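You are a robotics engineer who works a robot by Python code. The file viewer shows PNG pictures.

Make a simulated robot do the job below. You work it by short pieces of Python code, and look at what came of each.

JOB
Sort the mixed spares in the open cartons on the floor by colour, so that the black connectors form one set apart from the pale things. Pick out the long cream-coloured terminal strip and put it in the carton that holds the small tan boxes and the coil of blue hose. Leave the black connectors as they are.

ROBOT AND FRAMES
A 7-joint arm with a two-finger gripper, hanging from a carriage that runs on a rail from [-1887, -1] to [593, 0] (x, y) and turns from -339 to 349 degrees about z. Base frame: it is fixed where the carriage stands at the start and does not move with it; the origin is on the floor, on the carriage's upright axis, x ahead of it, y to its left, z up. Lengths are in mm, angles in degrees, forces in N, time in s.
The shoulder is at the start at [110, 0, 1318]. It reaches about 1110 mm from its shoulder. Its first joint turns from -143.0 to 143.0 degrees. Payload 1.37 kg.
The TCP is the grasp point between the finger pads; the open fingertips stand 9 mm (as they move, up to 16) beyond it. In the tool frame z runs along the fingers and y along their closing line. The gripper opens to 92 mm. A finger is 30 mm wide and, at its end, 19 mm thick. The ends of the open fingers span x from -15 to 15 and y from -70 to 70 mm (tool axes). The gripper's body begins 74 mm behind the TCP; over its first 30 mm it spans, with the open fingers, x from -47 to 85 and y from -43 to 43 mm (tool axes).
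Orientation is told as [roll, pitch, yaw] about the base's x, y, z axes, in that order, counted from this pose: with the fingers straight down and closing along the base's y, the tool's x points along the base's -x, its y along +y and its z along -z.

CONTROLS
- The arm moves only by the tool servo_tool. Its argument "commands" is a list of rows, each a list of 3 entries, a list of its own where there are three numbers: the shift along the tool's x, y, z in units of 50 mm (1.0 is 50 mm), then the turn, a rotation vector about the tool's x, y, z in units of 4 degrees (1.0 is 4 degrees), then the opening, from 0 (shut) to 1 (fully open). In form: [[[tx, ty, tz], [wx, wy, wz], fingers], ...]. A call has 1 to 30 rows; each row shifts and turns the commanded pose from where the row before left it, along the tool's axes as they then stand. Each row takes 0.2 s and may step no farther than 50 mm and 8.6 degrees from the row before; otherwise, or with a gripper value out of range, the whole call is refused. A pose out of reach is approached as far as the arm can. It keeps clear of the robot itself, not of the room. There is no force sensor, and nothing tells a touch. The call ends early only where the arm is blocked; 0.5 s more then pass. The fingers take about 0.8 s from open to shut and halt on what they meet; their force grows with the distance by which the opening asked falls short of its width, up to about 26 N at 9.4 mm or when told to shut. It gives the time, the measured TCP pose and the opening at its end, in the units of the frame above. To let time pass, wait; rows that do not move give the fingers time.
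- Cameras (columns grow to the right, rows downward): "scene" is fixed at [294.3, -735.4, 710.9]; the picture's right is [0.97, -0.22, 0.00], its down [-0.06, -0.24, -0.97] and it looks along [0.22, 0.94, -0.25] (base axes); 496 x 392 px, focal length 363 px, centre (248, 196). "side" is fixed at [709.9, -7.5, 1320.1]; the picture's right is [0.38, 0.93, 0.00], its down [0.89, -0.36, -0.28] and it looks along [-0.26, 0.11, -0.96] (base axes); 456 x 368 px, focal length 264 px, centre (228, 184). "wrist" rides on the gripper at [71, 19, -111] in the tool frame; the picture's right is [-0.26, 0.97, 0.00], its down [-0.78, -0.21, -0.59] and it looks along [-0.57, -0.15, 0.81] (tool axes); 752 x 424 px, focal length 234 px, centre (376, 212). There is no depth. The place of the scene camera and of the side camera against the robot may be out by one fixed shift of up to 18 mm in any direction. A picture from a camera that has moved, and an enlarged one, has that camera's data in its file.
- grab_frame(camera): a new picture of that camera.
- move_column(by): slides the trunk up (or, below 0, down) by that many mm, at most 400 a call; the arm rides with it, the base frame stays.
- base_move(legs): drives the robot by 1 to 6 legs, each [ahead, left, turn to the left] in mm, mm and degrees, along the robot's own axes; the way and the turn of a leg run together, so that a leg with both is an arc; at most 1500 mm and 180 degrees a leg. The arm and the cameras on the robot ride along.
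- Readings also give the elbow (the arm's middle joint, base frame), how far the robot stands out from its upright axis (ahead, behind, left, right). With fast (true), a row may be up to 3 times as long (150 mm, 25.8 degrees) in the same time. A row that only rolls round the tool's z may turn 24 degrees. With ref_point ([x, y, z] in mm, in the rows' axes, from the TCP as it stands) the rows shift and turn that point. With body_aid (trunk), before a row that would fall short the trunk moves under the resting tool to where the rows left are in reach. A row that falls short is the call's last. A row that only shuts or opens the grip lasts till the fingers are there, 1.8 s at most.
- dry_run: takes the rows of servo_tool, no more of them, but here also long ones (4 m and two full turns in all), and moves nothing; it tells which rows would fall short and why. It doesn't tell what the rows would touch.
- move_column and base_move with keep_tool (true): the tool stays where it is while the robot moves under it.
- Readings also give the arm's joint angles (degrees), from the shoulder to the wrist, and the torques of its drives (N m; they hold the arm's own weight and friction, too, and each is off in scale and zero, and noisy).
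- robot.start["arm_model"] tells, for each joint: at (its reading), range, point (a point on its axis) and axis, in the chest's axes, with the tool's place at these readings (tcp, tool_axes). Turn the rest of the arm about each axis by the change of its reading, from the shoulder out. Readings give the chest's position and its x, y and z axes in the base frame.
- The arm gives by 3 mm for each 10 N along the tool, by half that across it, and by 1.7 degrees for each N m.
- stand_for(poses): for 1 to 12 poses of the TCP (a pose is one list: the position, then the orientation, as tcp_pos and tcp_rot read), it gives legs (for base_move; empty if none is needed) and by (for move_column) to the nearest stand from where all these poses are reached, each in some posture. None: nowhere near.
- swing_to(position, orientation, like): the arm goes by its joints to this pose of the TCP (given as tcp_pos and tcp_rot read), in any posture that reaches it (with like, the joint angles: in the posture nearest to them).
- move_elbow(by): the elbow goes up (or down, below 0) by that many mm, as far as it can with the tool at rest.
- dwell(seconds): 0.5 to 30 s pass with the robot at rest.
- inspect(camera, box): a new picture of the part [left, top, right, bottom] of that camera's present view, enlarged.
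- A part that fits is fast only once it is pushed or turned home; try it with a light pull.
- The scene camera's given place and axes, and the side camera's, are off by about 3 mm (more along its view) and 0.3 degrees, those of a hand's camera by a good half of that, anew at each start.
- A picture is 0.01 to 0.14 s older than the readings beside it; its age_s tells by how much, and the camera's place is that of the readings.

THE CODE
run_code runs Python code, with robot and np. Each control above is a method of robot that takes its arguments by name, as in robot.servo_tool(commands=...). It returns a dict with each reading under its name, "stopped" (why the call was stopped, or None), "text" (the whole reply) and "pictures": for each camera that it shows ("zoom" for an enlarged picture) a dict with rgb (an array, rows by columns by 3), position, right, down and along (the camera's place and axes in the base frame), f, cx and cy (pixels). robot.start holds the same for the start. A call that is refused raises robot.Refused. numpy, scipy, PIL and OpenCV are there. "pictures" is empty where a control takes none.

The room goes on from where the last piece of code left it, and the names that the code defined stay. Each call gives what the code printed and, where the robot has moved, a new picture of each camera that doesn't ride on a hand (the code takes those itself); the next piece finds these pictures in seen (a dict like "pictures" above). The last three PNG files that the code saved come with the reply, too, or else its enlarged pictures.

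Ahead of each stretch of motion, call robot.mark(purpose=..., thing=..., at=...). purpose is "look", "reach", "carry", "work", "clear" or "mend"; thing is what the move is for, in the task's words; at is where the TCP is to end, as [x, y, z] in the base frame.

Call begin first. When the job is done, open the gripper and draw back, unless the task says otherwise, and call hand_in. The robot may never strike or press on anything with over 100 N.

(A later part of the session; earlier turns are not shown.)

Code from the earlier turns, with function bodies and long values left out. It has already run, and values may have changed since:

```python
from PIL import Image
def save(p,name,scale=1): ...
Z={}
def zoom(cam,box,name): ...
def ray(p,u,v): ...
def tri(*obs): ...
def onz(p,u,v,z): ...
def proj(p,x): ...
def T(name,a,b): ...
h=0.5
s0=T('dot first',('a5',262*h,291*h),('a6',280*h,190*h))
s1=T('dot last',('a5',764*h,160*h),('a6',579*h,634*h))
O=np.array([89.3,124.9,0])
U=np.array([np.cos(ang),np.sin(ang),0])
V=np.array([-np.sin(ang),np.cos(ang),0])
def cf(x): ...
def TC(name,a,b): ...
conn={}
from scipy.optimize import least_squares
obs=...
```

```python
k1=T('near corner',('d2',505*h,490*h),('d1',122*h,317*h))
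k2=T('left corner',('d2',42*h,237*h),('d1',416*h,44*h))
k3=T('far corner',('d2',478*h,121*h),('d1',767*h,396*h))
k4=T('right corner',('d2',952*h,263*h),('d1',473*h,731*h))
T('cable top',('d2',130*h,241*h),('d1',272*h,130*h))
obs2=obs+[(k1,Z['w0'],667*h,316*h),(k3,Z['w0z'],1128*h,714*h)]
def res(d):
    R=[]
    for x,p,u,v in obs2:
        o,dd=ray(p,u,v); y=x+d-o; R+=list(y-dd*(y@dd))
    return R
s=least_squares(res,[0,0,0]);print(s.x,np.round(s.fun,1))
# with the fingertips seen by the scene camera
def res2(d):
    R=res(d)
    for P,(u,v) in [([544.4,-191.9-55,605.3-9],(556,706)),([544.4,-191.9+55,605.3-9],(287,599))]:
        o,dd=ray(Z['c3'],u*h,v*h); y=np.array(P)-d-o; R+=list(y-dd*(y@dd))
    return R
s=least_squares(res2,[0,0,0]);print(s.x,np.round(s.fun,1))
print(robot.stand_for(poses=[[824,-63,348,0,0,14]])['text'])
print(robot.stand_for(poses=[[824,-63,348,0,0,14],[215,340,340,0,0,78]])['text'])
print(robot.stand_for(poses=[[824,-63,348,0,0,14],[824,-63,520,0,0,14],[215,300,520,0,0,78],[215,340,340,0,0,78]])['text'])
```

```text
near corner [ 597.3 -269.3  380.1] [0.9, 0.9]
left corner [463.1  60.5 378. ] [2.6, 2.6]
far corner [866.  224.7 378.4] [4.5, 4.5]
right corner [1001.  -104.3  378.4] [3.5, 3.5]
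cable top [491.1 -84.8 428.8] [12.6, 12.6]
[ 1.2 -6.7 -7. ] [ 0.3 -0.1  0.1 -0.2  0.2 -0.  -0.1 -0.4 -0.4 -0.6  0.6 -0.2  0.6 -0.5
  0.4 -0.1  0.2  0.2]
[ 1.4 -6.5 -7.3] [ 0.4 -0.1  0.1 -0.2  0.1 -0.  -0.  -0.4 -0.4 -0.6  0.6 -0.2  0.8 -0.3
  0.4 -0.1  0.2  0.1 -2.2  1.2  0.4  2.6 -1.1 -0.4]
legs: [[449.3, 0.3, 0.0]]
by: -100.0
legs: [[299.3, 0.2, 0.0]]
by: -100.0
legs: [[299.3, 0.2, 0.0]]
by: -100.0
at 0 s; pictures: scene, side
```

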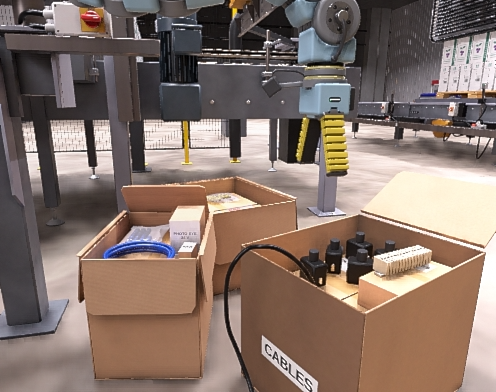

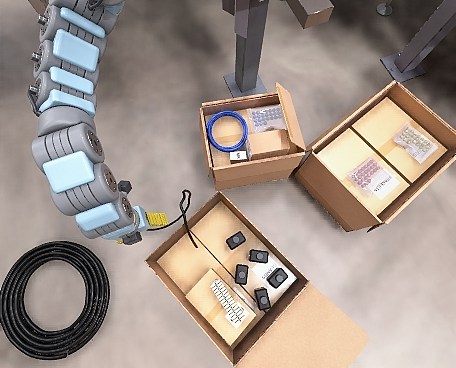

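```python
from scipy.spatial.transform import Rotation as Rot
D=np.array([1.4,-6.5,-7.3])
R0=np.diag([-1.,1,-1])
def Rof(rpy): return Rot.from_euler('xyz',rpy,degrees=True).as_matrix()@R0
def rpyof(R): return Rot.from_matrix(R@R0.T).as_euler('xyz',degrees=True)
AM=robot.start['arm_model']
q0=np.array(AM['at']);AP=np.array(AM['point']);AX=np.array(AM['axis']);RG=np.array(AM['range'])
def fk(q,chest):
    R=np.eye(3);t=np.zeros(3);pts=[]
    for i in range(7):
        pts.append(R@AP[i]+t)
        Ri=Rot.from_rotvec(AX[i]*np.radians(q[i]-q0[i])).as_matrix()
        t=R@(AP[i]-Ri@AP[i])+t;R=R@Ri
    return R@np.array(AM['tcp'])+t+chest,R@np.array(AM['tool_axes']).T,np.array(pts)+chest
W=np.linalg.norm(AX,axis=1)
def ik(q,chest,p,R,it=30):
    q=q.copy()
    for _ in range(it):
        a,Ra,_p=fk(q,chest);e=np.r_[p-a,300*Rot.from_matrix(R@Ra.T).as_rotvec()]
        if np.linalg.norm(e)<.1:break
        J=np.zeros((6,7))
        for i in range(7):
            dq=np.zeros(7);dq[i]=.01;b,Rb,_p=fk(q+dq,chest);J[:,i]=np.r_[b-a,300*Rot.from_matrix(Rb@Ra.T).as_rotvec()]/.01
        dq=J.T@np.linalg.solve(J@J.T+.05*np.eye(6),e)
        q=np.clip(q+dq*min(1,5/np.abs(dq).max()),RG[:,0],RG[:,1])
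    return q,np.linalg.norm(e)
def rows_for(poses,p,R):
    rows=[]
    for P,Q,g in poses:
        rows.append([list(map(float,R.T@(P-p)/50)),list(map(float,np.degrees(Rot.from_matrix(R.T@Q).as_rotvec())/4)),float(g)])
        p,R=P,Q
    return rows
def line(p,R,P,Q,g0,g1,step=40,rs=7):
    rv=Rot.from_matrix(Q@R.T).as_rotvec();n=int(max(np.ceil(np.linalg.norm(P-p)/step),np.ceil(np.degrees(np.linalg.norm(rv))/rs),1))
    return [(p+(P-p)*k/n,Rot.from_rotvec(rv*k/n).as_matrix()@R,g0+(g1-g0)*k/n) for k in range(1,n+1)]
SC=(s0+s1)/2+D; print('strip top centre',SC)
def cw(u,v,z): return O+U*u+V*v+np.array([0,0,z])+D
LEAN=-20
Rp=Rof([0,LEAN,14.1]);Rt=Rof([0,LEAN,78.2]); print(Rp[:,2]*100,Rt[:,2]*100)
PG=np.array([SC[0],SC[1],350.]);PT=cw(66,256,342);print(PT)
for bx,cz in [(300,-100),(300,0),(250,-100),(200,-150),(350,-100)]:
    chest=np.array([bx,0,1232.8+cz]);q=q0.copy();p,R,_=fk(q,chest);print('---',bx,cz)
    for P,Q in [(PG+[-25,-6,100],Rp),(PG,Rp),(PG+[0,0,150],Rp),(cw(66,180,500),Rt),(PT,Rt)]:
        for a,b,_ in line(p,R,P,Q,1,1): q,e=ik(q,chest,a,b)
        p,R=P,Q;pts=fk(q,chest)[2];print(q,round(e,1),'elbow',pts[3],'wrist',pts[5])
p=np.array(robot.start['tcp_pos']);R=Rof([0,0,0])
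r=robot.dry_run(commands=rows_for([(p+[0,100,-50],Rp,1)],p,R));print(r['text'])
```

```text
strip top centre [825.  -61.5 364.5]
[ 33.2   8.3 -94. ] [  7.   33.5 -94. ]
[207.7 355.5 334.7]
--- 300 -100
[ -3.1  -3.3  24.2  30.2  44.4 -27.   11.8] 0.1 elbow [ 522.9 -177.9  710.5] wrist [729.3 -85.3 650.2]
[-18.4  -1.9  20.3  19.9  42.9 -18.8  -3. ] 0.0 elbow [ 577.  -117.3  698.3] wrist [754.3 -79.2 550.2]
[ -0.8  -1.2  24.8  31.6  48.6 -30.   14.3] 0.1 elbow [ 547.1 -185.1  725.7] wrist [754.3 -79.2 700.2]
[-141.    -4.3   15.5   35.1   12.   -39.    87.4] 69.5 elbow [433.7 155.8 667.7] wrist [217.4 241.7 693.1]
[-137.1    0.5   -0.    19.8  -18.1  -23.7   63.4] 0.0 elbow [312.5 130.1 664.2] wrist [192.8 284.2 534.9]
--- 300 0
[-14.8  -3.4  20.   22.3  40.  -19.7   0.1] 0.1 elbow [ 546.9 -131.3  789.6] wrist [729.3 -85.2 650.2]
[ -0.1   3.7   4.9  10.2  21.9 -11.4 -31. ] 45.7 elbow [624.  -64.  796.6] wrist [732.9 -64.1 589.4]
[ 23.2  13.1  -3.6  -2.8  24.9  -4.3 -57.1] 0.1 elbow [ 714.8 -134.1  924.3] wrist [754.3 -79.3 700.2]
[  10.3  -12.5  -13.7   -0.9    3.3   13.  -107.4] 0.0 elbow [355.8  76.8 765.4] wrist [177.3 209.8 692.9]
[ 67.8 -18.   -2.5   8.6 -56.4   0.9 -92.9] 82.1 elbow [332.8 159.5 789.8] wrist [222.8 253.7 605.9]
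--- 250 -100
[ -7.3  -1.1  23.1  27.   44.6 -26.4   6.2] 0.0 elbow [ 517.5 -159.4  716.9] wrist [729.3 -85.3 650.2]
[-14.8   3.7  15.6  12.8  42.1 -16.4 -24.6] 0.0 elbow [596.1 -78.8 722.7] wrist [754.3 -79.3 550.2]
[ -7.8   0.6  26.4  27.8  51.4 -28.2  10.7] 0.1 elbow [ 543.7 -170.5  746.5] wrist [754.3 -79.2 700.2]
[-141.    -5.9   10.3   36.7    0.6  -39.    73. ] 27.2 elbow [388.3 108.4 647.8] wrist [185.8 216.6 693.4]
[-141.    -2.4    7.8   22.7   -2.9  -25.    66.5] 0.1 elbow [328.  134.6 653.8] wrist [192.8 284.2 534.9]
--- 200 -150
[ -6.9   2.   22.9  26.2  46.6 -28.7   3.8] 0.0 elbow [ 509.  -154.5  688.7] wrist [729.3 -85.3 650.2]
[-15.7   5.7  17.2  13.2  41.5 -19.  -22.2] 0.0 elbow [574.2 -77.2 699.7] wrist [754.3 -79.3 550.2]
[ -8.1   3.8  25.4  26.4  52.  -30.4   6.5] 0.0 elbow [ 535.1 -159.3  718.8] wrist [754.3 -79.2 700.2]
[-127.4   -3.    33.    37.    52.4  -38.8  107.1] 81.7 elbow [413.2 224.4 714.5] wrist [184.  250.7 674.6]
[-141.    -5.9   20.6   27.9   19.3  -28.2   78. ] 0.4 elbow [368.6 165.3 634. ] wrist [193.  284.3 534.9]
--- 350 -100
[  1.4  -5.4  25.1  32.9  43.5 -27.4  15.6] 0.1 elbow [ 528.  -190.   707.7] wrist [729.3 -85.3 650.2]
[-16.1  -5.1  21.1  24.1  38.6 -19.9   7.3] 0.0 elbow [ 575.7 -141.3  688.2] wrist [754.3 -79.3 550.2]
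[  5.   -3.   24.9  34.5  48.  -30.9  17.2] 0.1 elbow [ 552.  -195.9  716. ] wrist [754.3 -79.3 700.2]
[-141.    -2.9   15.5   33.6   11.9  -39.    91.3] 129.6 elbow [465.6 169.8 672.7] wrist [253.9 267.8 692.8]
[-137.9    5.    -3.1   12.6  -27.8  -19.4   74.2] 0.1 elbow [291.1 161.7 708.6] wrist [192.8 284.2 534.9]
every row is in reach
at 0 s; pictures: scene, side
```

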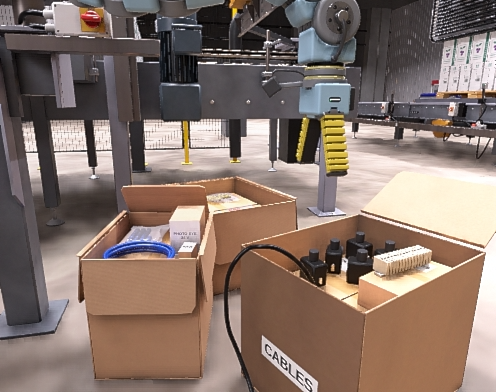

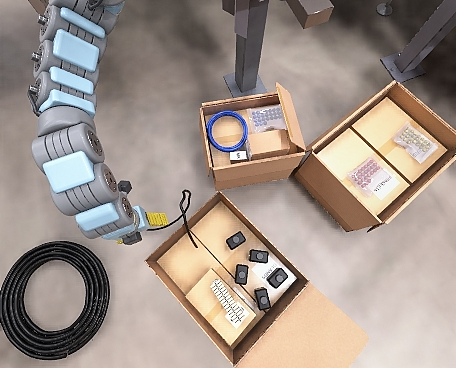

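```python
zoom('side',[200,0,290,72],'e1'); zoom('scene',[0,0,170,134],'e2')
save(Z['e1'],'e1x.png',2);save(Z['e2'],'e2x.png',2)
print(onz(Z['c2'],20*h,113*h,874),onz(Z['c2'],24*h,163*h,832.6),onz(Z['c1'],472*h,0,874),onz(Z['c1'],623*h,32*h,874))
```

```text
e1 (368, 456, 3) {'position': array([ 709.9,   -7.5, 1320.1]), 'right': array([0.4, 0.9, 0. ]), 'down': array([ 0.9, -0.4, -0.3]), 'along': array([-0.3,  0.1, -1. ]), 'f': 1336.1, 'cx': 141.9, 'cy': 932.3, 'age_s': 0.081}
e2 (392, 496, 3) {'position': array([ 294.3, -735.4,  710.9]), 'right': array([ 1. , -0.2,  0. ]), 'down': array([-0.1, -0.2, -1. ]), 'along': array([ 0.2,  0.9, -0.2]), 'f': 1059.8, 'cx': 723.6, 'cy': 571.9, 'age_s': 0.046}
[-71.7 344.  874. ] [-55.9 290.5 832.6] [251.8 350.1 874. ] [300.1 411.5 874. ]
at 0 s; pictures: e2.png, e1x.png, e2x.png
```

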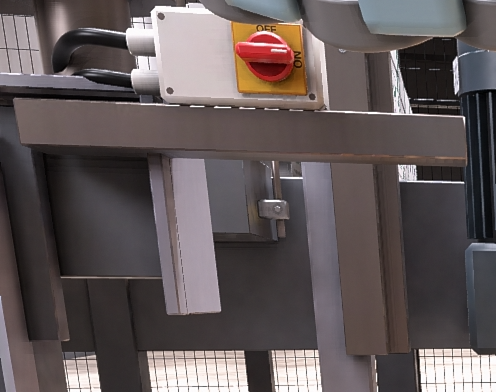

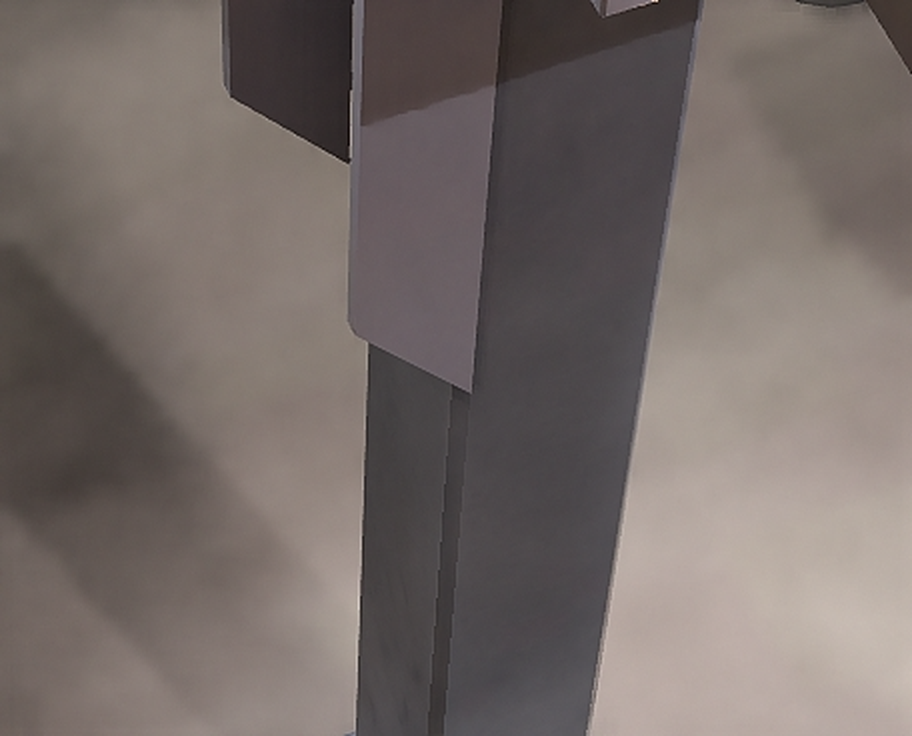

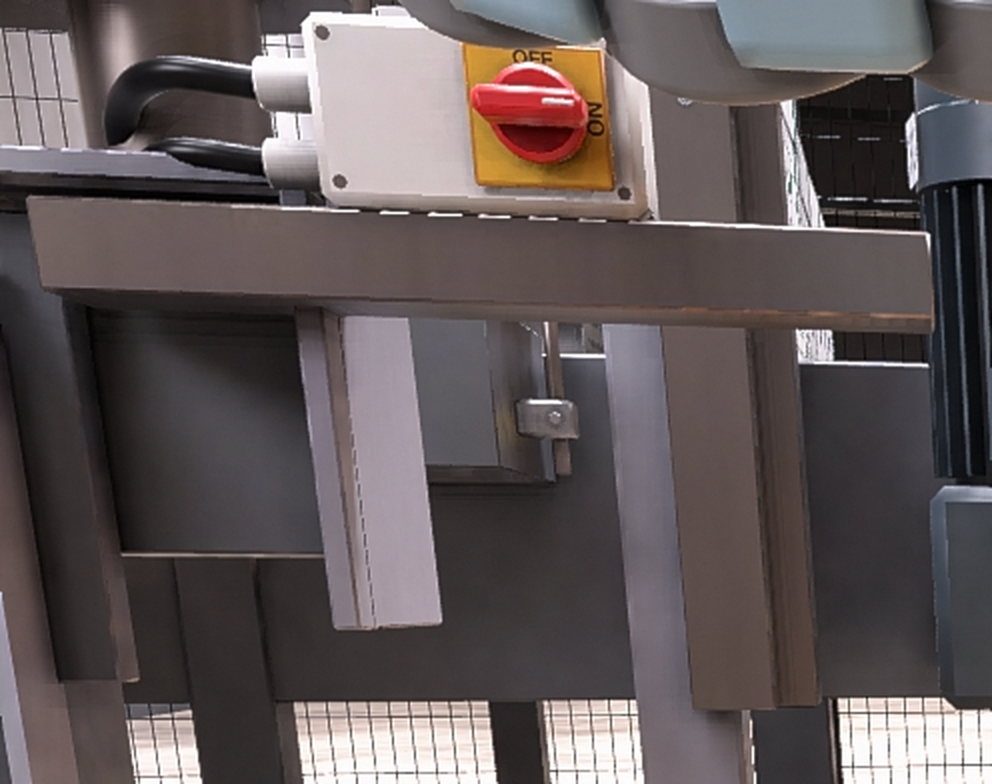

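```python
from scipy.interpolate import CubicSpline, PchipInterpolator
def job_path():
    hov=cw(66,185,482)
    return [(PG+[-15,-4,70],Rp),(PG,Rp),(PG+[0,0,80],Rp),
            (np.array([770,30,475.]),Rof([0,LEAN,24])),(np.array([650,160,475.]),Rof([0,LEAN,40])),(np.array([500,235,475.]),Rof([0,LEAN,55])),
            (np.array([340,270,475.]),Rof([0,LEAN,70])),(hov,Rt),(cw(66,245,385),Rt),(PT,Rt),(cw(66,215,450),Rt),(cw(66,170,520),Rt)]
def test(bx,th,cz):
    Rb=Rot.from_euler('z',th,degrees=True).as_matrix();t=np.array([bx,0,cz])
    loc=[(Rb.T@(P-t),Rb.T@Q,1) for P,Q in job_path()]
    r=robot.dry_run(commands=rows_for(loc,np.array(robot.start['tcp_pos']),Rof([0,0,0])))
    print((bx,th,cz),r['text'][:600])
for c in [(200,14,-150),(200,14,-100),(230,14,-70),(250,14,-50),(280,14,0),(300,0,-100),(300,0,-50),(250,0,-100)]: test(*c)
```

```text
(200, 14, -150) would fall short: row 6, 7, 8, 9, 12 (row 6: joint 3, 4 at its end (1 is at the shoulder); short by 70.0 mm and 7.0 degrees; the last pose is in reach with the trunk moved by 50.0 mm; with body_aid the robot looks for a place from which the rows are in reach)
(200, 14, -100) every row is in reach
(230, 14, -70) every row is in reach
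(250, 14, -50) every row is in reach
(280, 14, 0) every row is in reach
(300, 0, -100) every row is in reach
(300, 0, -50) every row is in reach
(250, 0, -100) every row is in reach
at 0 s; pictures: scene, side
```

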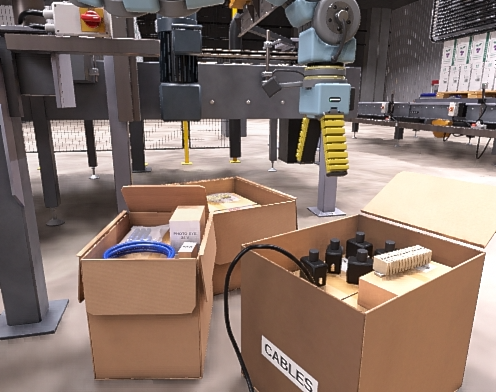

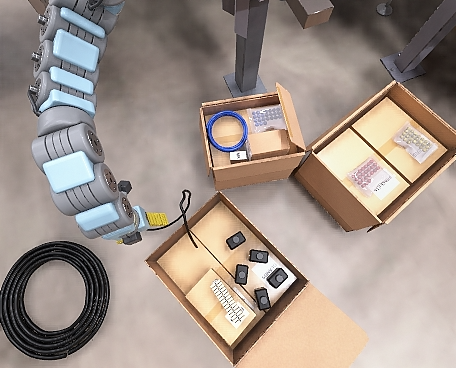

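```python
def show(r):
    print({k:r[k] for k in ['stopped','time_s','tcp_pos','tcp_rot','grip_width','joint angles','elbow','robot x, y, heading','chest position'] if k in r})
robot.mark(purpose='reach',thing='long cream-coloured terminal strip',at=[float(x) for x in PG])
r=robot.base_move(legs=[[230,0,14]]);show(r)
if not r['stopped']:
    r=robot.move_column(by=-70);show(r)
last=r
g=robot.grab_frame(camera='wrist');Z['w1']=g['pictures']['wrist'];save(Z['w1'],'w1.png',2)
print(proj(Z['w1'],s0+D)*2,proj(Z['w1'],s1+D)*2)
```

```text
{'stopped': None, 'time_s': 2.0, 'tcp_pos': [802.4, -54.4, 605.7], 'tcp_rot': [-0.1, 0.1, 14.0], 'grip_width': 91.6, 'joint angles': [-0.1, 4.3, 25.3, 22.2, 50.3, -34.1, -0.8], 'elbow': [579.6, -107.1, 874.0], 'robot x, y, heading': [226.0, 0.8, 13.8], 'chest position': [226.3, 0.5, 1233.6]}
{'stopped': None, 'time_s': 3.4, 'tcp_pos': [803.4, -53.1, 536.0], 'tcp_rot': [-0.1, 0.1, 14.1], 'grip_width': 91.6, 'joint angles': [0.2, 4.3, 25.1, 22.3, 50.1, -34.1, -0.9], 'elbow': [582.3, -106.9, 801.0], 'robot x, y, heading': [231.6, -0.1, 14.1], 'chest position': [227.6, 1.2, 1162.9]}
[704.8 150.2] [769.1 373.7]
at 3 s; pictures: scene, side, w1.png
```

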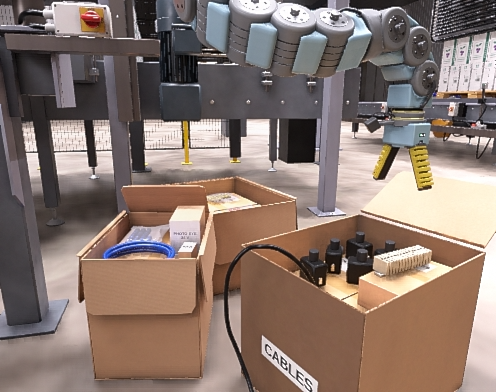

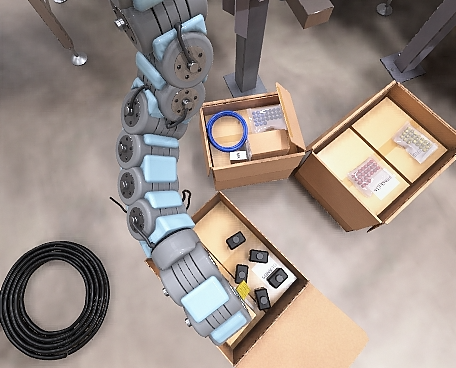

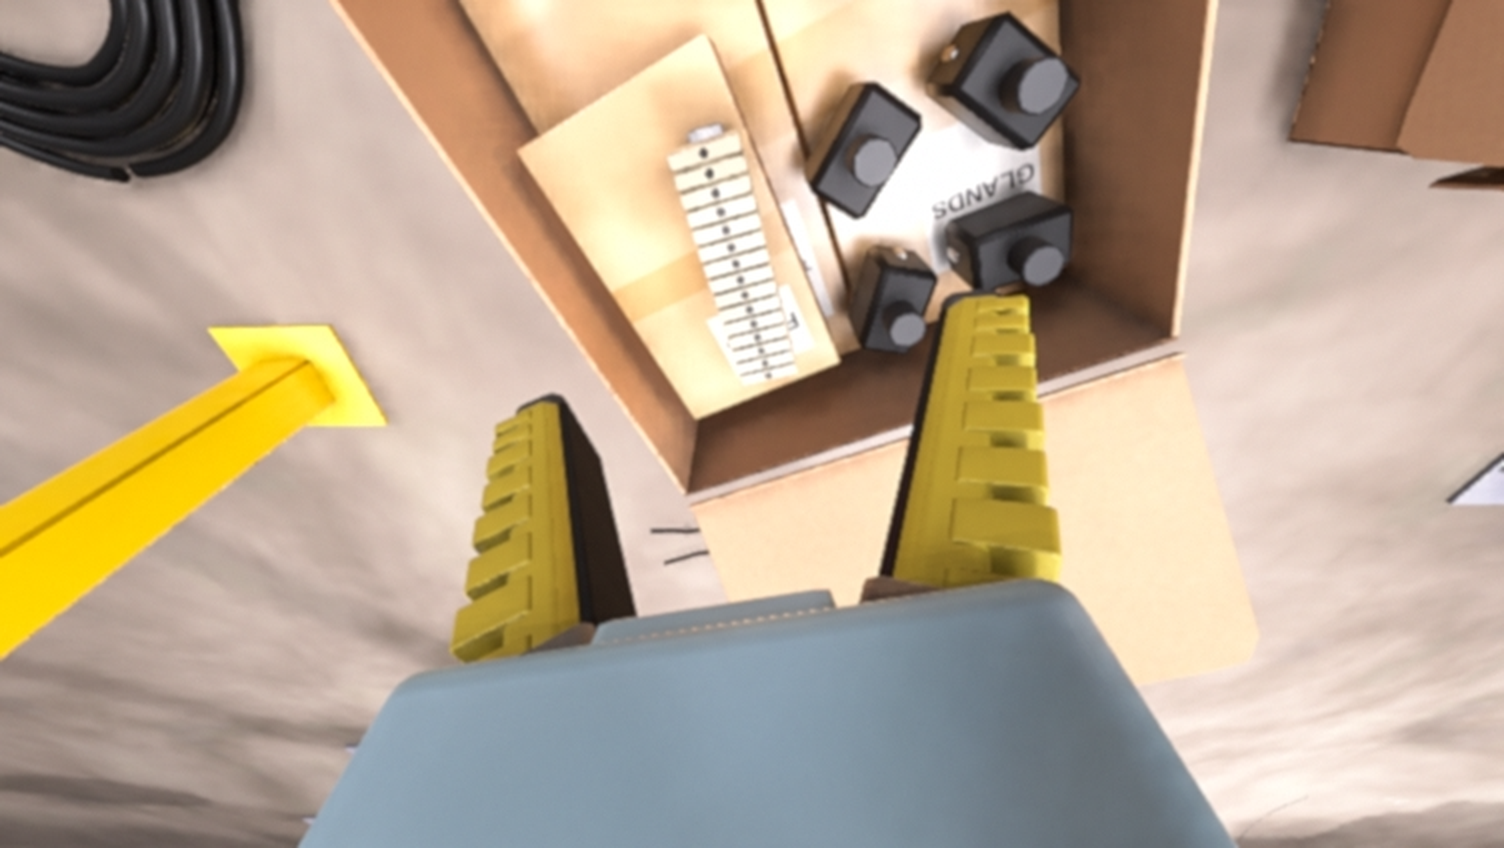

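```python
p=zoom('wrist',[300,55,440,205],'w1z');save(p,'w1zx.png',2)
import cv2
g=cv2.cvtColor(np.asarray(p['rgb']).astype(np.uint8),cv2.COLOR_RGB2GRAY).astype(float)
pts=[]
for k in range(15):
    x=s0+(s1-s0)*k/14+D;u,v=proj(p,x);u0,v0=int(u),int(v+3)
    w=g[v0-7:v0+8,u0-9:u0+8];w=cv2.GaussianBlur(w,(0,0),1.5);m=np.clip(w.min()+35-w,0,None)
    yy,xx=np.mgrid[v0-7:v0+8,u0-9:u0+8];uu,vv=(m*xx).sum()/m.sum()+.5,(m*yy).sum()/m.sum()+.5
    pts.append(onz(p,uu,vv,364.5));print(k,pts[-1]-x)
pts=np.array(pts);print(pts.mean(0),np.degrees(np.arctan2(*(pts[-1]-pts[0])[[1,0]])),np.linalg.norm(pts[-1]-pts[0]))
print('D corners',onz(Z['a6'],640*h,205*h,322)+D,onz(Z['a6'],515*h,190*h,322)+D,'E',onz(Z['a6'],742*h,268*h,300)+D,onz(Z['a6'],815*h,510*h,322)+D)
```

```text
w1z (424, 752, 3) {'position': array([729.2, -53.3, 647.5]), 'right': array([0., 1., 0.]), 'down': array([ 0.8, -0. ,  0.6]), 'along': array([ 0.6, -0. , -0.8]), 'f': 661.1, 'cx': 393.0, 'cy': 443.8, 'age_s': 0.022}
0 [ 1.5 -0.7 -0. ]
1 [ 1.5 -0.6 -0. ]
2 [ 1.5 -0.7 -0. ]
3 [ 1.6 -0.6 -0. ]
4 [ 1.5 -0.6 -0. ]
5 [ 1.6 -0.6 -0. ]
6 [ 1.5 -0.5 -0. ]
7 [ 1.5 -0.6 -0. ]
8 [ 1.5 -0.5 -0. ]
9 [ 1.5 -0.5 -0. ]
10 [ 1.5 -0.5 -0. ]
11 [ 1.6 -0.4 -0. ]
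12 [ 1.7 -0.4 -0. ]
13 [2.1 0.  0. ]
14 [ 1.6 -0.4  0. ]
[826.5 -62.  364.5] 14.222597762923376 139.72816292928914
D corners [806.   13.7 314.7] [788.1 -18.9 314.7] E [835.9  35.6 292.7] [900.6  27.7 314.7]
at 3 s; pictures: w1z.png, w1zx.png
```

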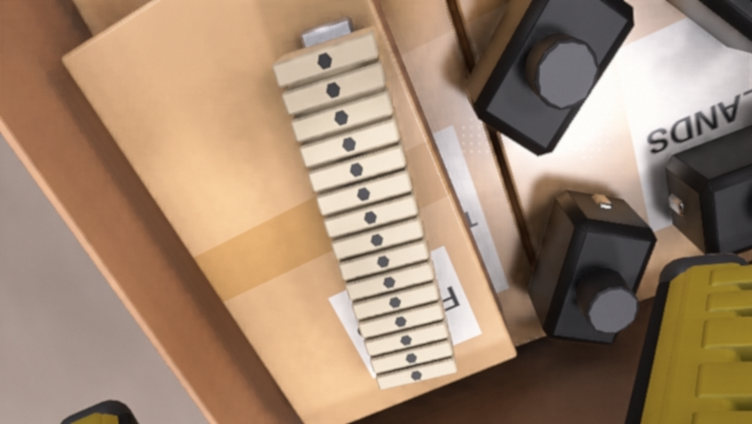

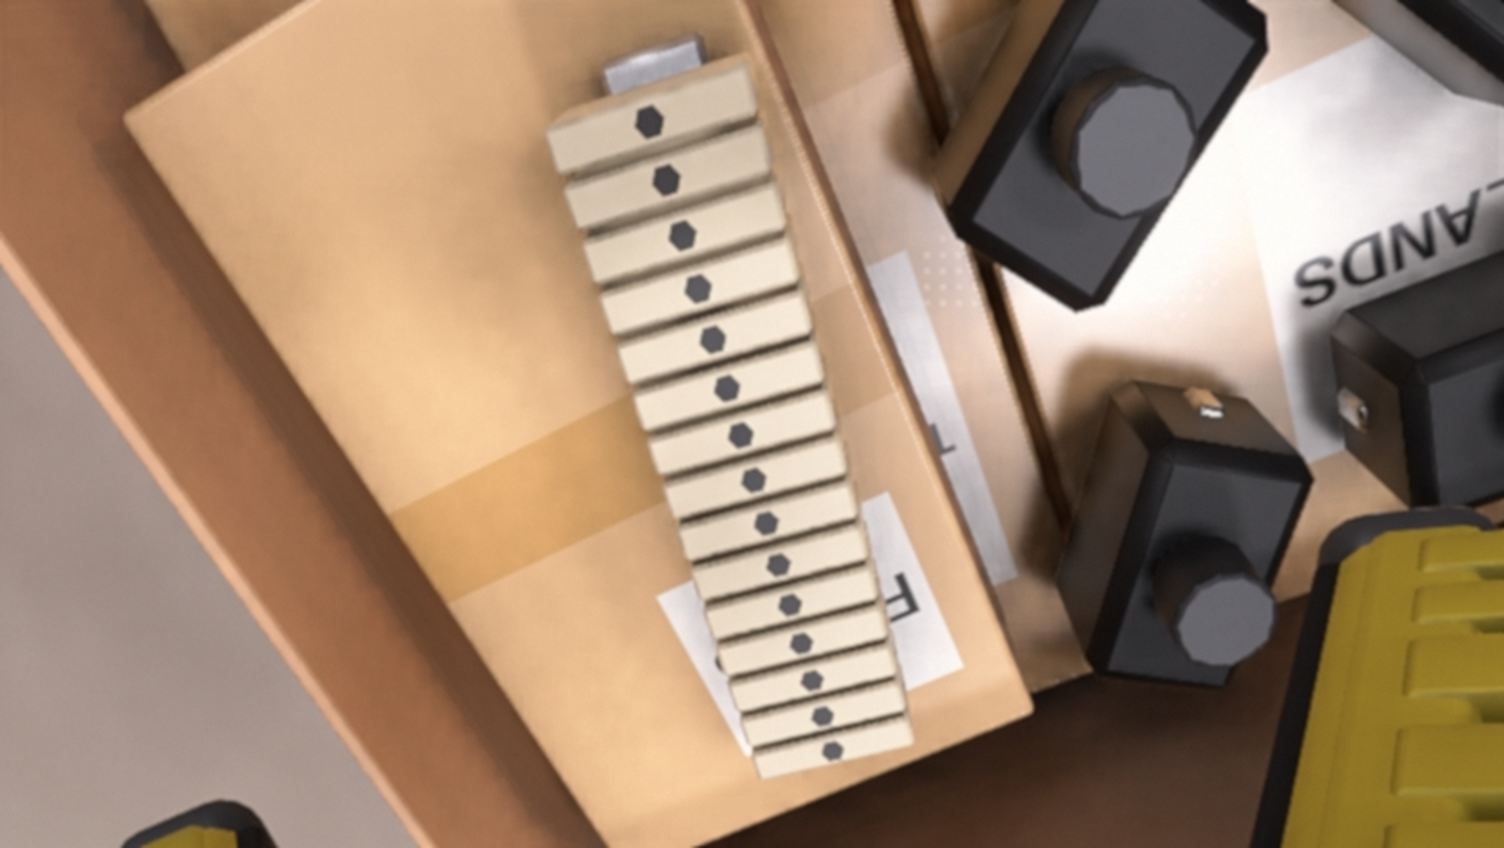

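```python
PG=np.array([826.2,-62.0,350.]);Rp=Rof([0,LEAN,14.2])
def cur(r): return np.array(r['tcp_pos'],float),Rof(r['tcp_rot'])
p,R=cur(last)
poses=[]
zs=[522,496,464,432,403,380,363,353,350]
fr=[.08,.28,.55,.8,.95,1,1,1,1]
rv=Rot.from_matrix(Rp@R.T).as_rotvec()
for z,f in zip(zs,fr):
    P=p+(PG-p)*f;P[2]=z
    poses.append((P,Rot.from_rotvec(rv*f).as_matrix()@R,1-.25*f))
rows=rows_for(poses,p,R)
print(robot.dry_run(commands=rows)['text'])
robot.mark(purpose='reach',thing='long cream-coloured terminal strip',at=[float(x) for x in PG])
r=robot.servo_tool(commands=rows);show(r);last=r
if not r['stopped'] and np.linalg.norm(np.array(r['tcp_pos'])-PG)<3.5:
    r=robot.servo_tool(commands=[[[0,0,0],[0,0,0],0]]);show(r);last=r
g=robot.grab_frame(camera='wrist');Z['w2']=g['pictures']['wrist'];save(Z['w2'],'w2.png',2)
zoom('scene',[345,205,455,292],'f1');save(Z['f1'],'f1x.png',2)
```

```text
every row is in reach
{'stopped': None, 'time_s': 5.7, 'tcp_pos': [824.4, -60.9, 348.3], 'tcp_rot': [0.4, -20.2, 14.3], 'grip_width': 69.2, 'joint angles': [-6.2, 4.6, 16.6, 10.5, 46.9, -15.1, -27.2], 'elbow': [549.4, -63.2, 706.7], 'robot x, y, heading': [231.6, -0.1, 14.1], 'chest position': [227.4, 1.1, 1162.9]}
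{'stopped': None, 'time_s': 7.0, 'tcp_pos': [825.1, -62.9, 349.1], 'tcp_rot': [0.3, -20.1, 14.2], 'grip_width': 34.6, 'joint angles': [-6.2, 4.5, 16.7, 10.6, 46.8, -15.2, -26.8], 'elbow': [547.3, -65.4, 705.5], 'robot x, y, heading': [231.6, -0.1, 14.1], 'chest position': [227.4, 1.1, 1162.9]}
f1 (392, 496, 3) {'position': array([ 294.3, -735.4,  710.9]), 'right': array([ 1. , -0.2,  0. ]), 'down': array([-0.1, -0.2, -1. ]), 'along': array([ 0.2,  0.9, -0.2]), 'f': 1636.7, 'cx': -436.9, 'cy': -40.6, 'age_s': 0.065}
at 7 s; pictures: scene, side, w2.png, f1.png, f1x.png
```

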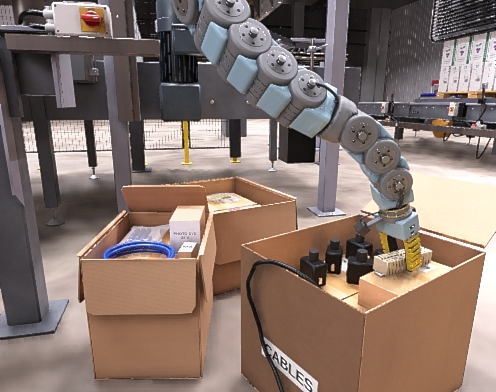

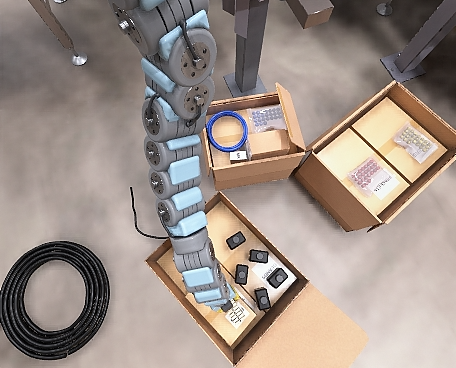

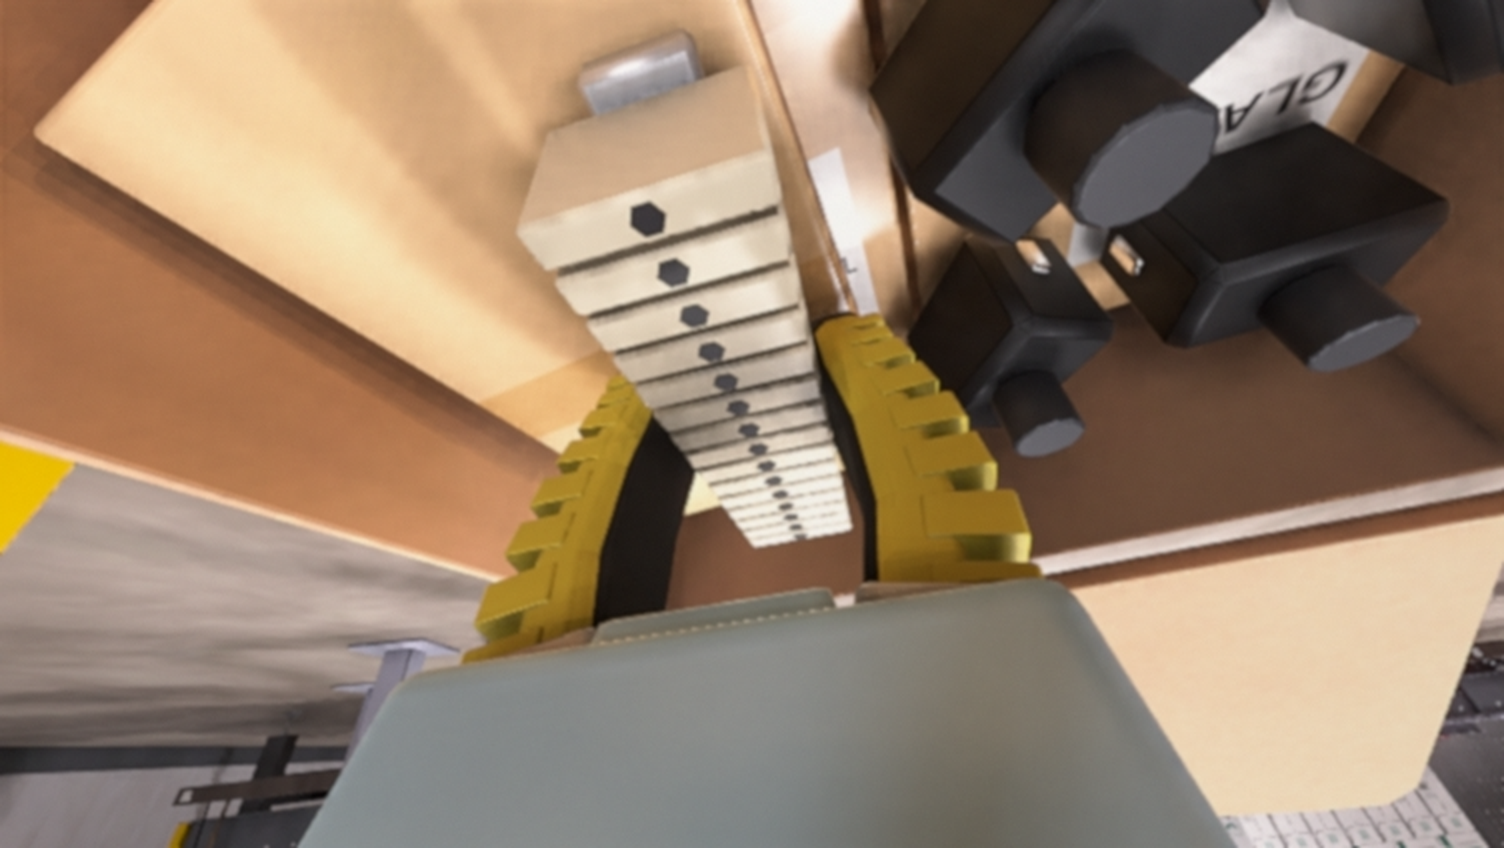

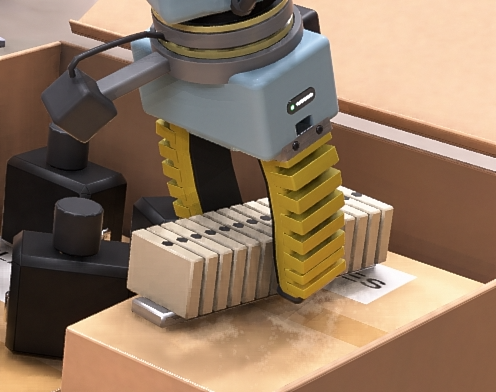

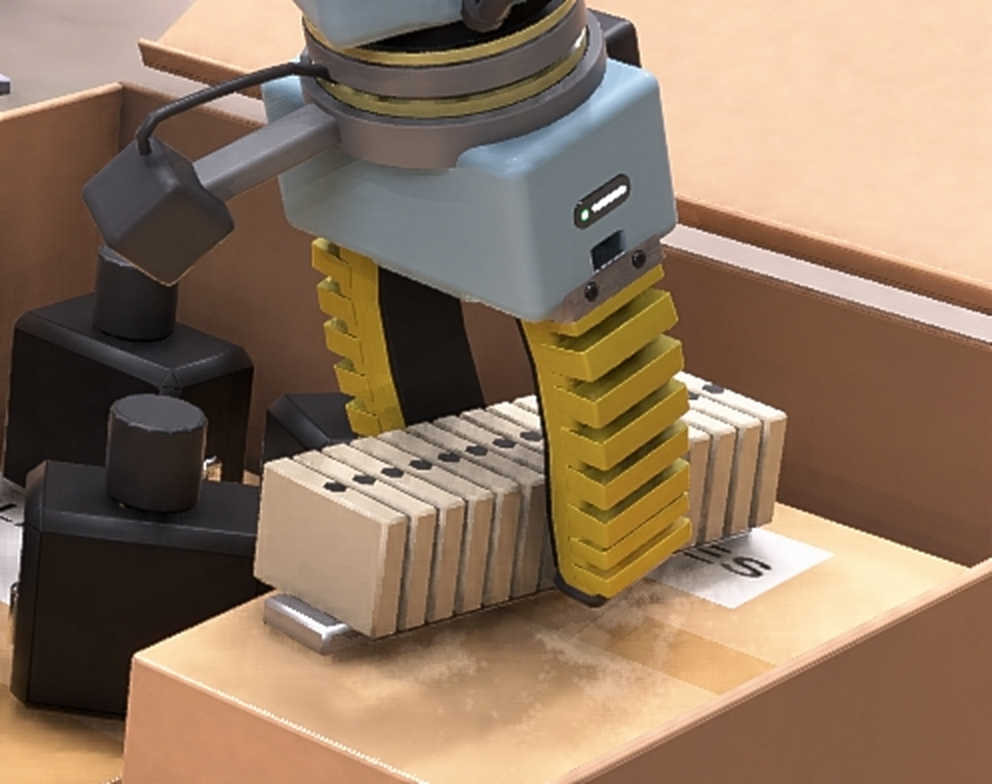

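```python
zoom('scene',[200,215,400,392],'g1');save(Z['g1'],'g1x.png',2)
zoom('side',[100,165,230,270],'g2');save(Z['g2'],'g2x.png',2)
```

```text
g1 (392, 496, 3) {'position': array([ 294.3, -735.4,  710.9]), 'right': array([ 1. , -0.2,  0. ]), 'down': array([-0.1, -0.2, -1. ]), 'along': array([ 0.2,  0.9, -0.2]), 'f': 804.5, 'cx': 132.8, 'cy': -42.1, 'age_s': 0.065}
g2 (368, 456, 3) {'position': array([ 709.9,   -7.5, 1320.1]), 'right': array([0.4, 0.9, 0. ]), 'down': array([ 0.9, -0.4, -0.3]), 'along': array([-0.3,  0.1, -1. ]), 'f': 924.2, 'cx': 448.8, 'cy': 66.6, 'age_s': 0.1}
at 7 s; pictures: g1x.png, g2.png, g2x.png
```

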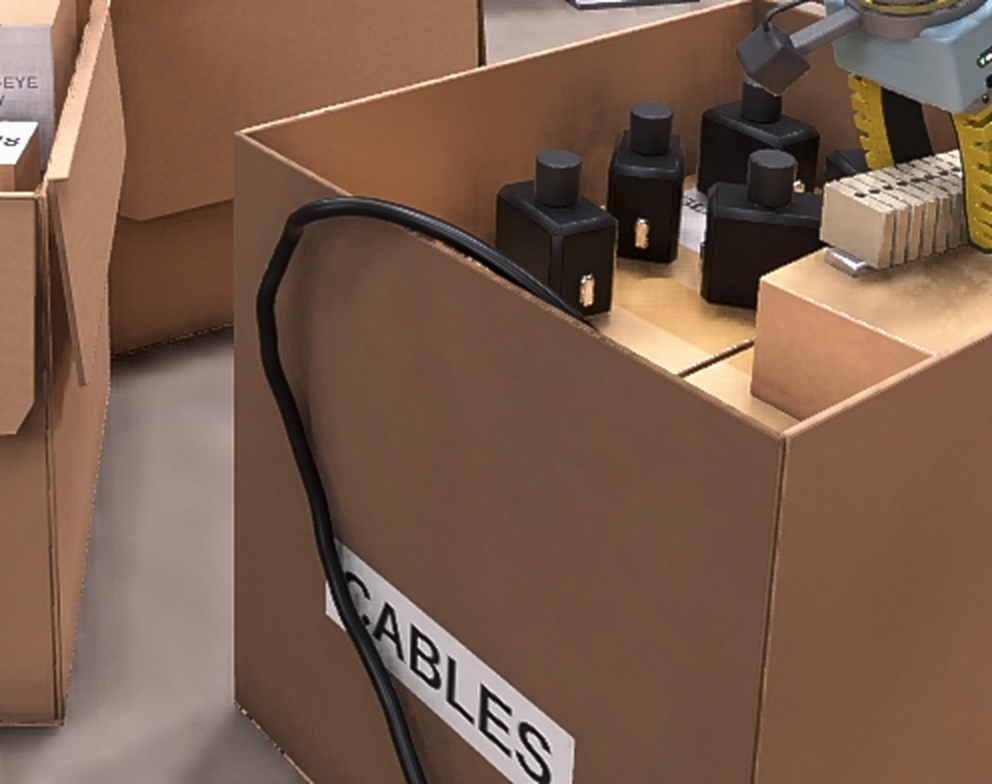

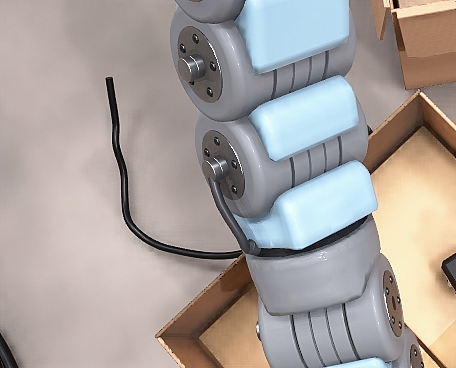

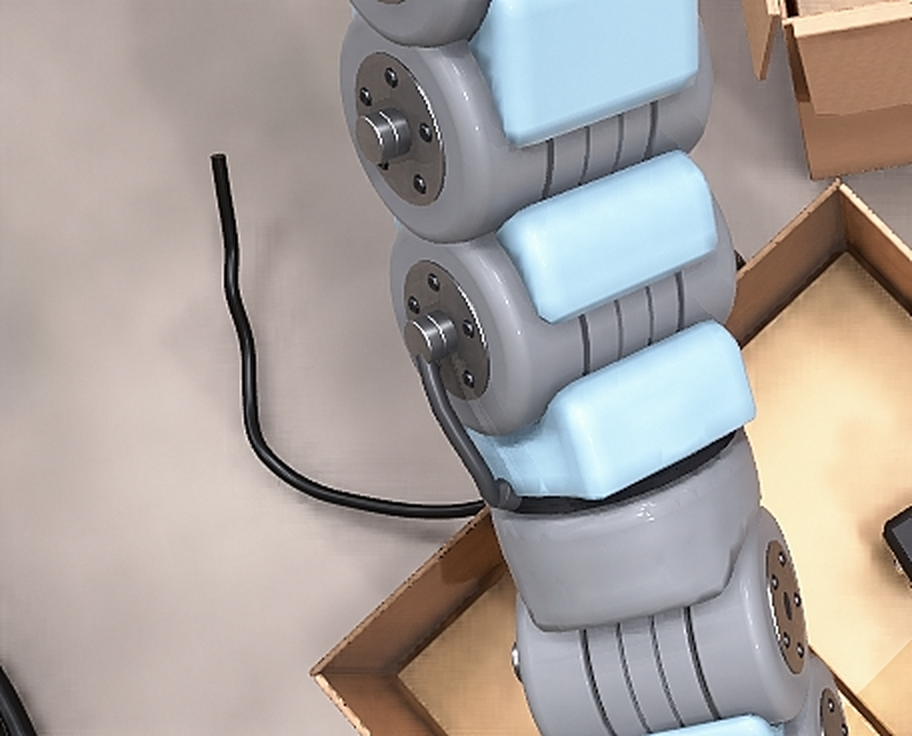

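```python
GR=cur(last)
def smooth(way,yaws,leans,vmax=42,acc=12,g=0):
    way=np.array(way,float);s=np.r_[0,np.cumsum(np.linalg.norm(np.diff(way,axis=0),axis=1))]
    f=PchipInterpolator(s,np.c_[way,yaws,leans],axis=0)
    ss=np.linspace(0,s[-1],2000);X=f(ss);L=np.r_[0,np.cumsum(np.linalg.norm(np.diff(X[:,:3],axis=0),axis=1))]
    n=2
    while True:
        v=np.minimum(vmax,np.minimum(acc*np.arange(1,n+1),acc*np.arange(n,0,-1)))
        if v.sum()>=L[-1]:break
        n+=1
    d=np.cumsum(v)/v.sum()*L[-1];out=[]
    for k,x in enumerate(f(np.interp(d,L,ss))):
        out.append((x[:3],Rof([0,x[4],x[3]]),g(d[k]/L[-1]) if callable(g) else g))
    return out
HOV=cw(66,185,482);print(HOV)
way=[PG,PG+[0,0,55],PG+[-14,22,108],[760,40,475],[645,160,475],[500,230,475],[340,268,475],HOV]
poses=smooth(way,[14.2,14.2,16,25,40,55,69,78.2],[LEAN]*8)
rows=rows_for(poses,PG,Rp);print(len(rows))
t=robot.dry_run(commands=rows)['text'];print(t)
if t.startswith('every row'):
    robot.mark(purpose='carry',thing='long cream-coloured terminal strip',at=[float(x) for x in HOV])
    r=robot.servo_tool(commands=rows);show(r);last=r
    g=robot.grab_frame(camera='wrist');Z['w3']=g['pictures']['wrist'];save(Z['w3'],'w3.png',2)
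    zoom('scene',[50,130,240,280],'h1');save(Z['h1'],'h1x.png',2)
```

```text
[193.1 286.  474.7]
23
every row is in reach
{'stopped': None, 'time_s': 12.3, 'tcp_pos': [192.8, 286.9, 475.3], 'tcp_rot': [-0.1, -20.0, 78.1], 'grip_width': 34.6, 'joint angles': [-107.5, -7.8, -23.6, 30.9, -49.3, -24.0, 20.5], 'elbow': [199.1, -22.1, 749.6], 'robot x, y, heading': [231.6, -0.1, 14.1], 'chest position': [227.4, 1.9, 1164.7]}
h1 (392, 496, 3) {'position': array([ 294.3, -735.4,  710.9]), 'right': array([ 1. , -0.2,  0. ]), 'down': array([-0.1, -0.2, -1. ]), 'along': array([ 0.2,  0.9, -0.2]), 'f': 948.2, 'cx': 516.9, 'cy': 172.5, 'age_s': 0.092}
at 12 s; pictures: scene, side, w3.png, h1.png, h1x.png
```

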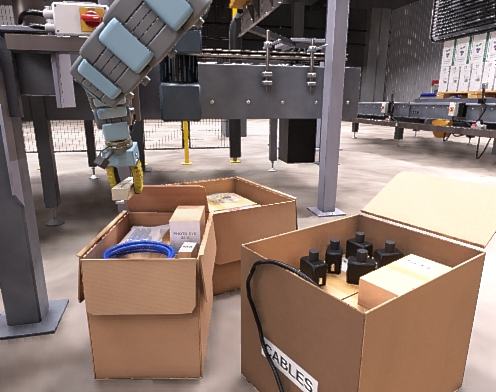

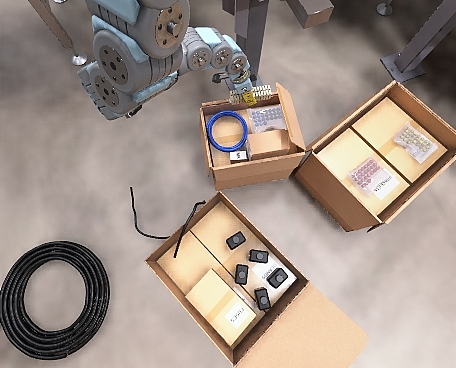

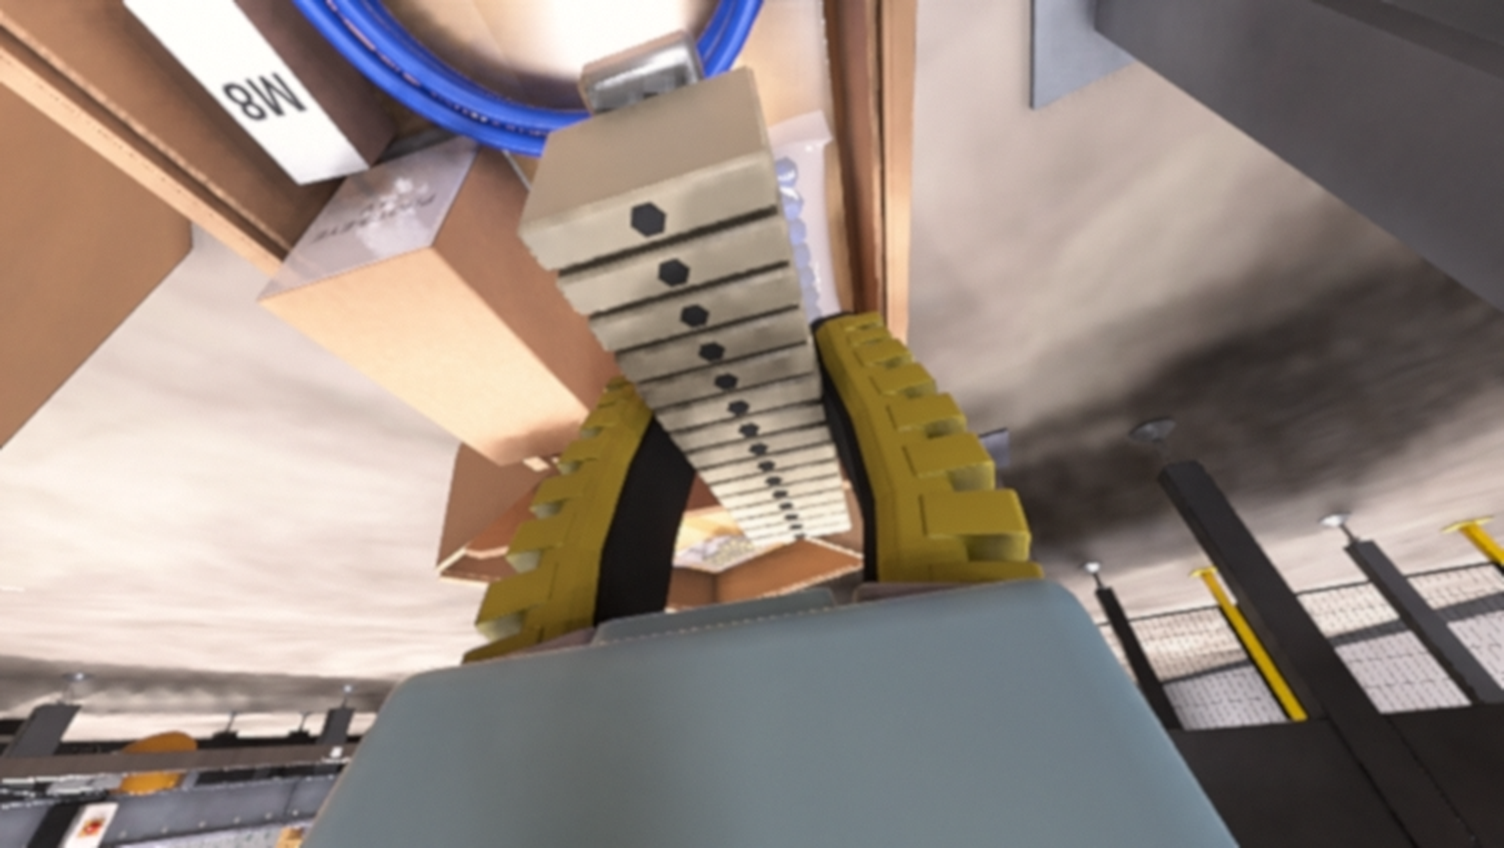

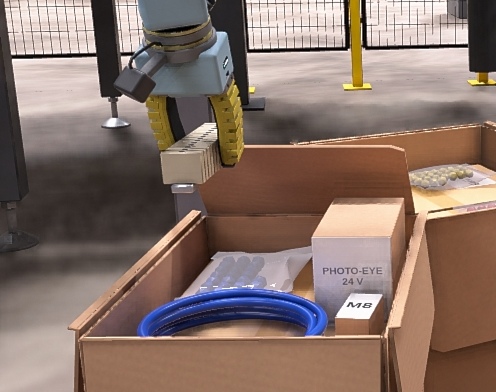

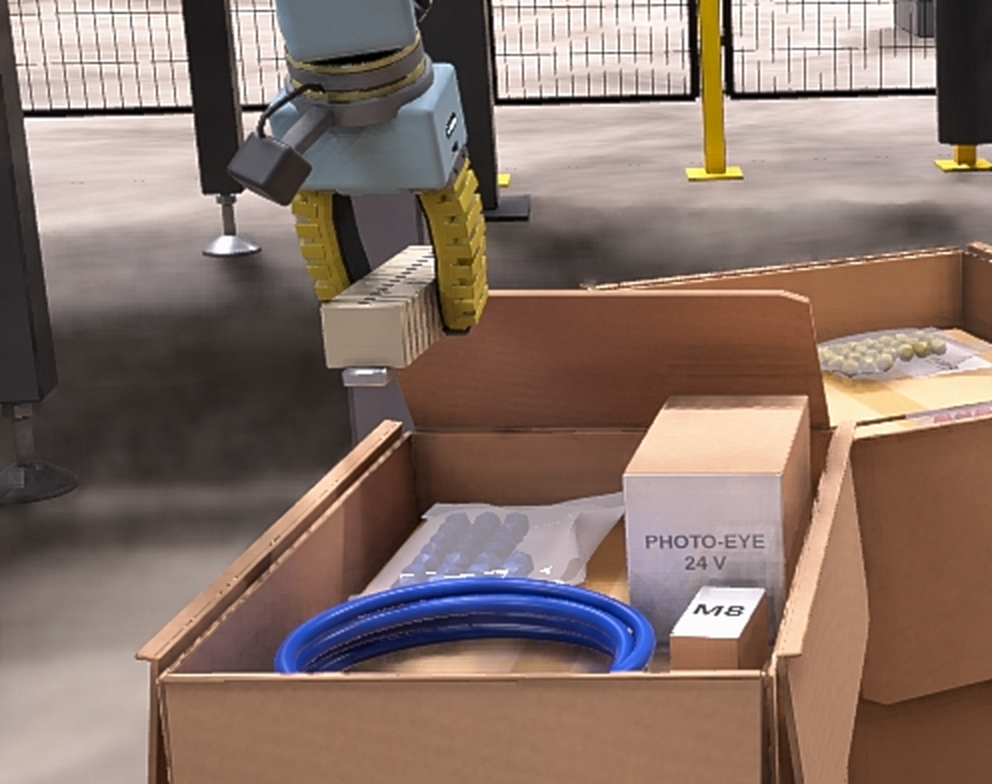

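```python
for n,x,a in [('pe fl',[298.2,242.9,394.1],(432,246)),('pe fr',[379.7,225.4,393.3],(259,299)),('pe br',[410.2,370,393.8],(500,465)),('m8 bl',[335.3,223.5,333.6],(370,168)),('m8 br',[368.4,212.5,334.2],(300,184)),('bag fl',[146.1,310.4,311.2],(821,111))]:
    x=np.array(x)+D;print(n,proj(Z['w3'],x)*2,a,onz(Z['w3'],a[0]*h,a[1]*h,x[2])-x)
zoom('side',[215,65,291,126],'h2');zoom('scene',[90,160,173,226],'h3')
p,R=cur(last)
def inhand(x,p,R): return p+R@(GR[1].T@(np.array(x)-GR[0]))
a0,a1=pts[0],pts[-1]
for nm in['h2','h3']:
    im=np.asarray(Z[nm]['rgb']).astype(np.uint8).copy();im=cv2.resize(im,None,fx=2,fy=2,interpolation=cv2.INTER_CUBIC)
    for x in pts:
        u,v=proj(Z[nm],inhand(x,p,R)-D)*2;cv2.circle(im,(int(u),int(v)),3,(255,0,0),-1)
    Image.fromarray(im).save(nm+'x.png')
```

```text
pe fl [427.4 248.7] (432, 246) [-2.5  0.1  0. ]
pe fr [253.  301.4] (259, 299) [-3.3  0.5  0. ]
pe br [498.8 466.9] (500, 465) [-2.6 -1.3  0. ]
m8 bl [370.7 169.8] (370, 168) [-0.5 -0.6 -0. ]
m8 br [298.1 184.5] (300, 184) [-1.   0.3  0. ]
bag fl [821.2 115.5] (821, 111) [-0.5 -1.9  0. ]
h2 (368, 456, 3) {'position': array([ 709.9,   -7.5, 1320.1]), 'right': array([0.4, 0.9, 0. ]), 'down': array([ 0.9, -0.4, -0.3]), 'along': array([-0.3,  0.1, -1. ]), 'f': 1582.2, 'cx': 78.0, 'cy': 715.0, 'age_s': 0.061}
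h3 (392, 496, 3) {'position': array([ 294.3, -735.4,  710.9]), 'right': array([ 1. , -0.2,  0. ]), 'down': array([-0.1, -0.2, -1. ]), 'along': array([ 0.2,  0.9, -0.2]), 'f': 2157.4, 'cx': 939.9, 'cy': 213.8, 'age_s': 0.092}
at 12 s; pictures: h3.png, h2x.png, h3x.png
```

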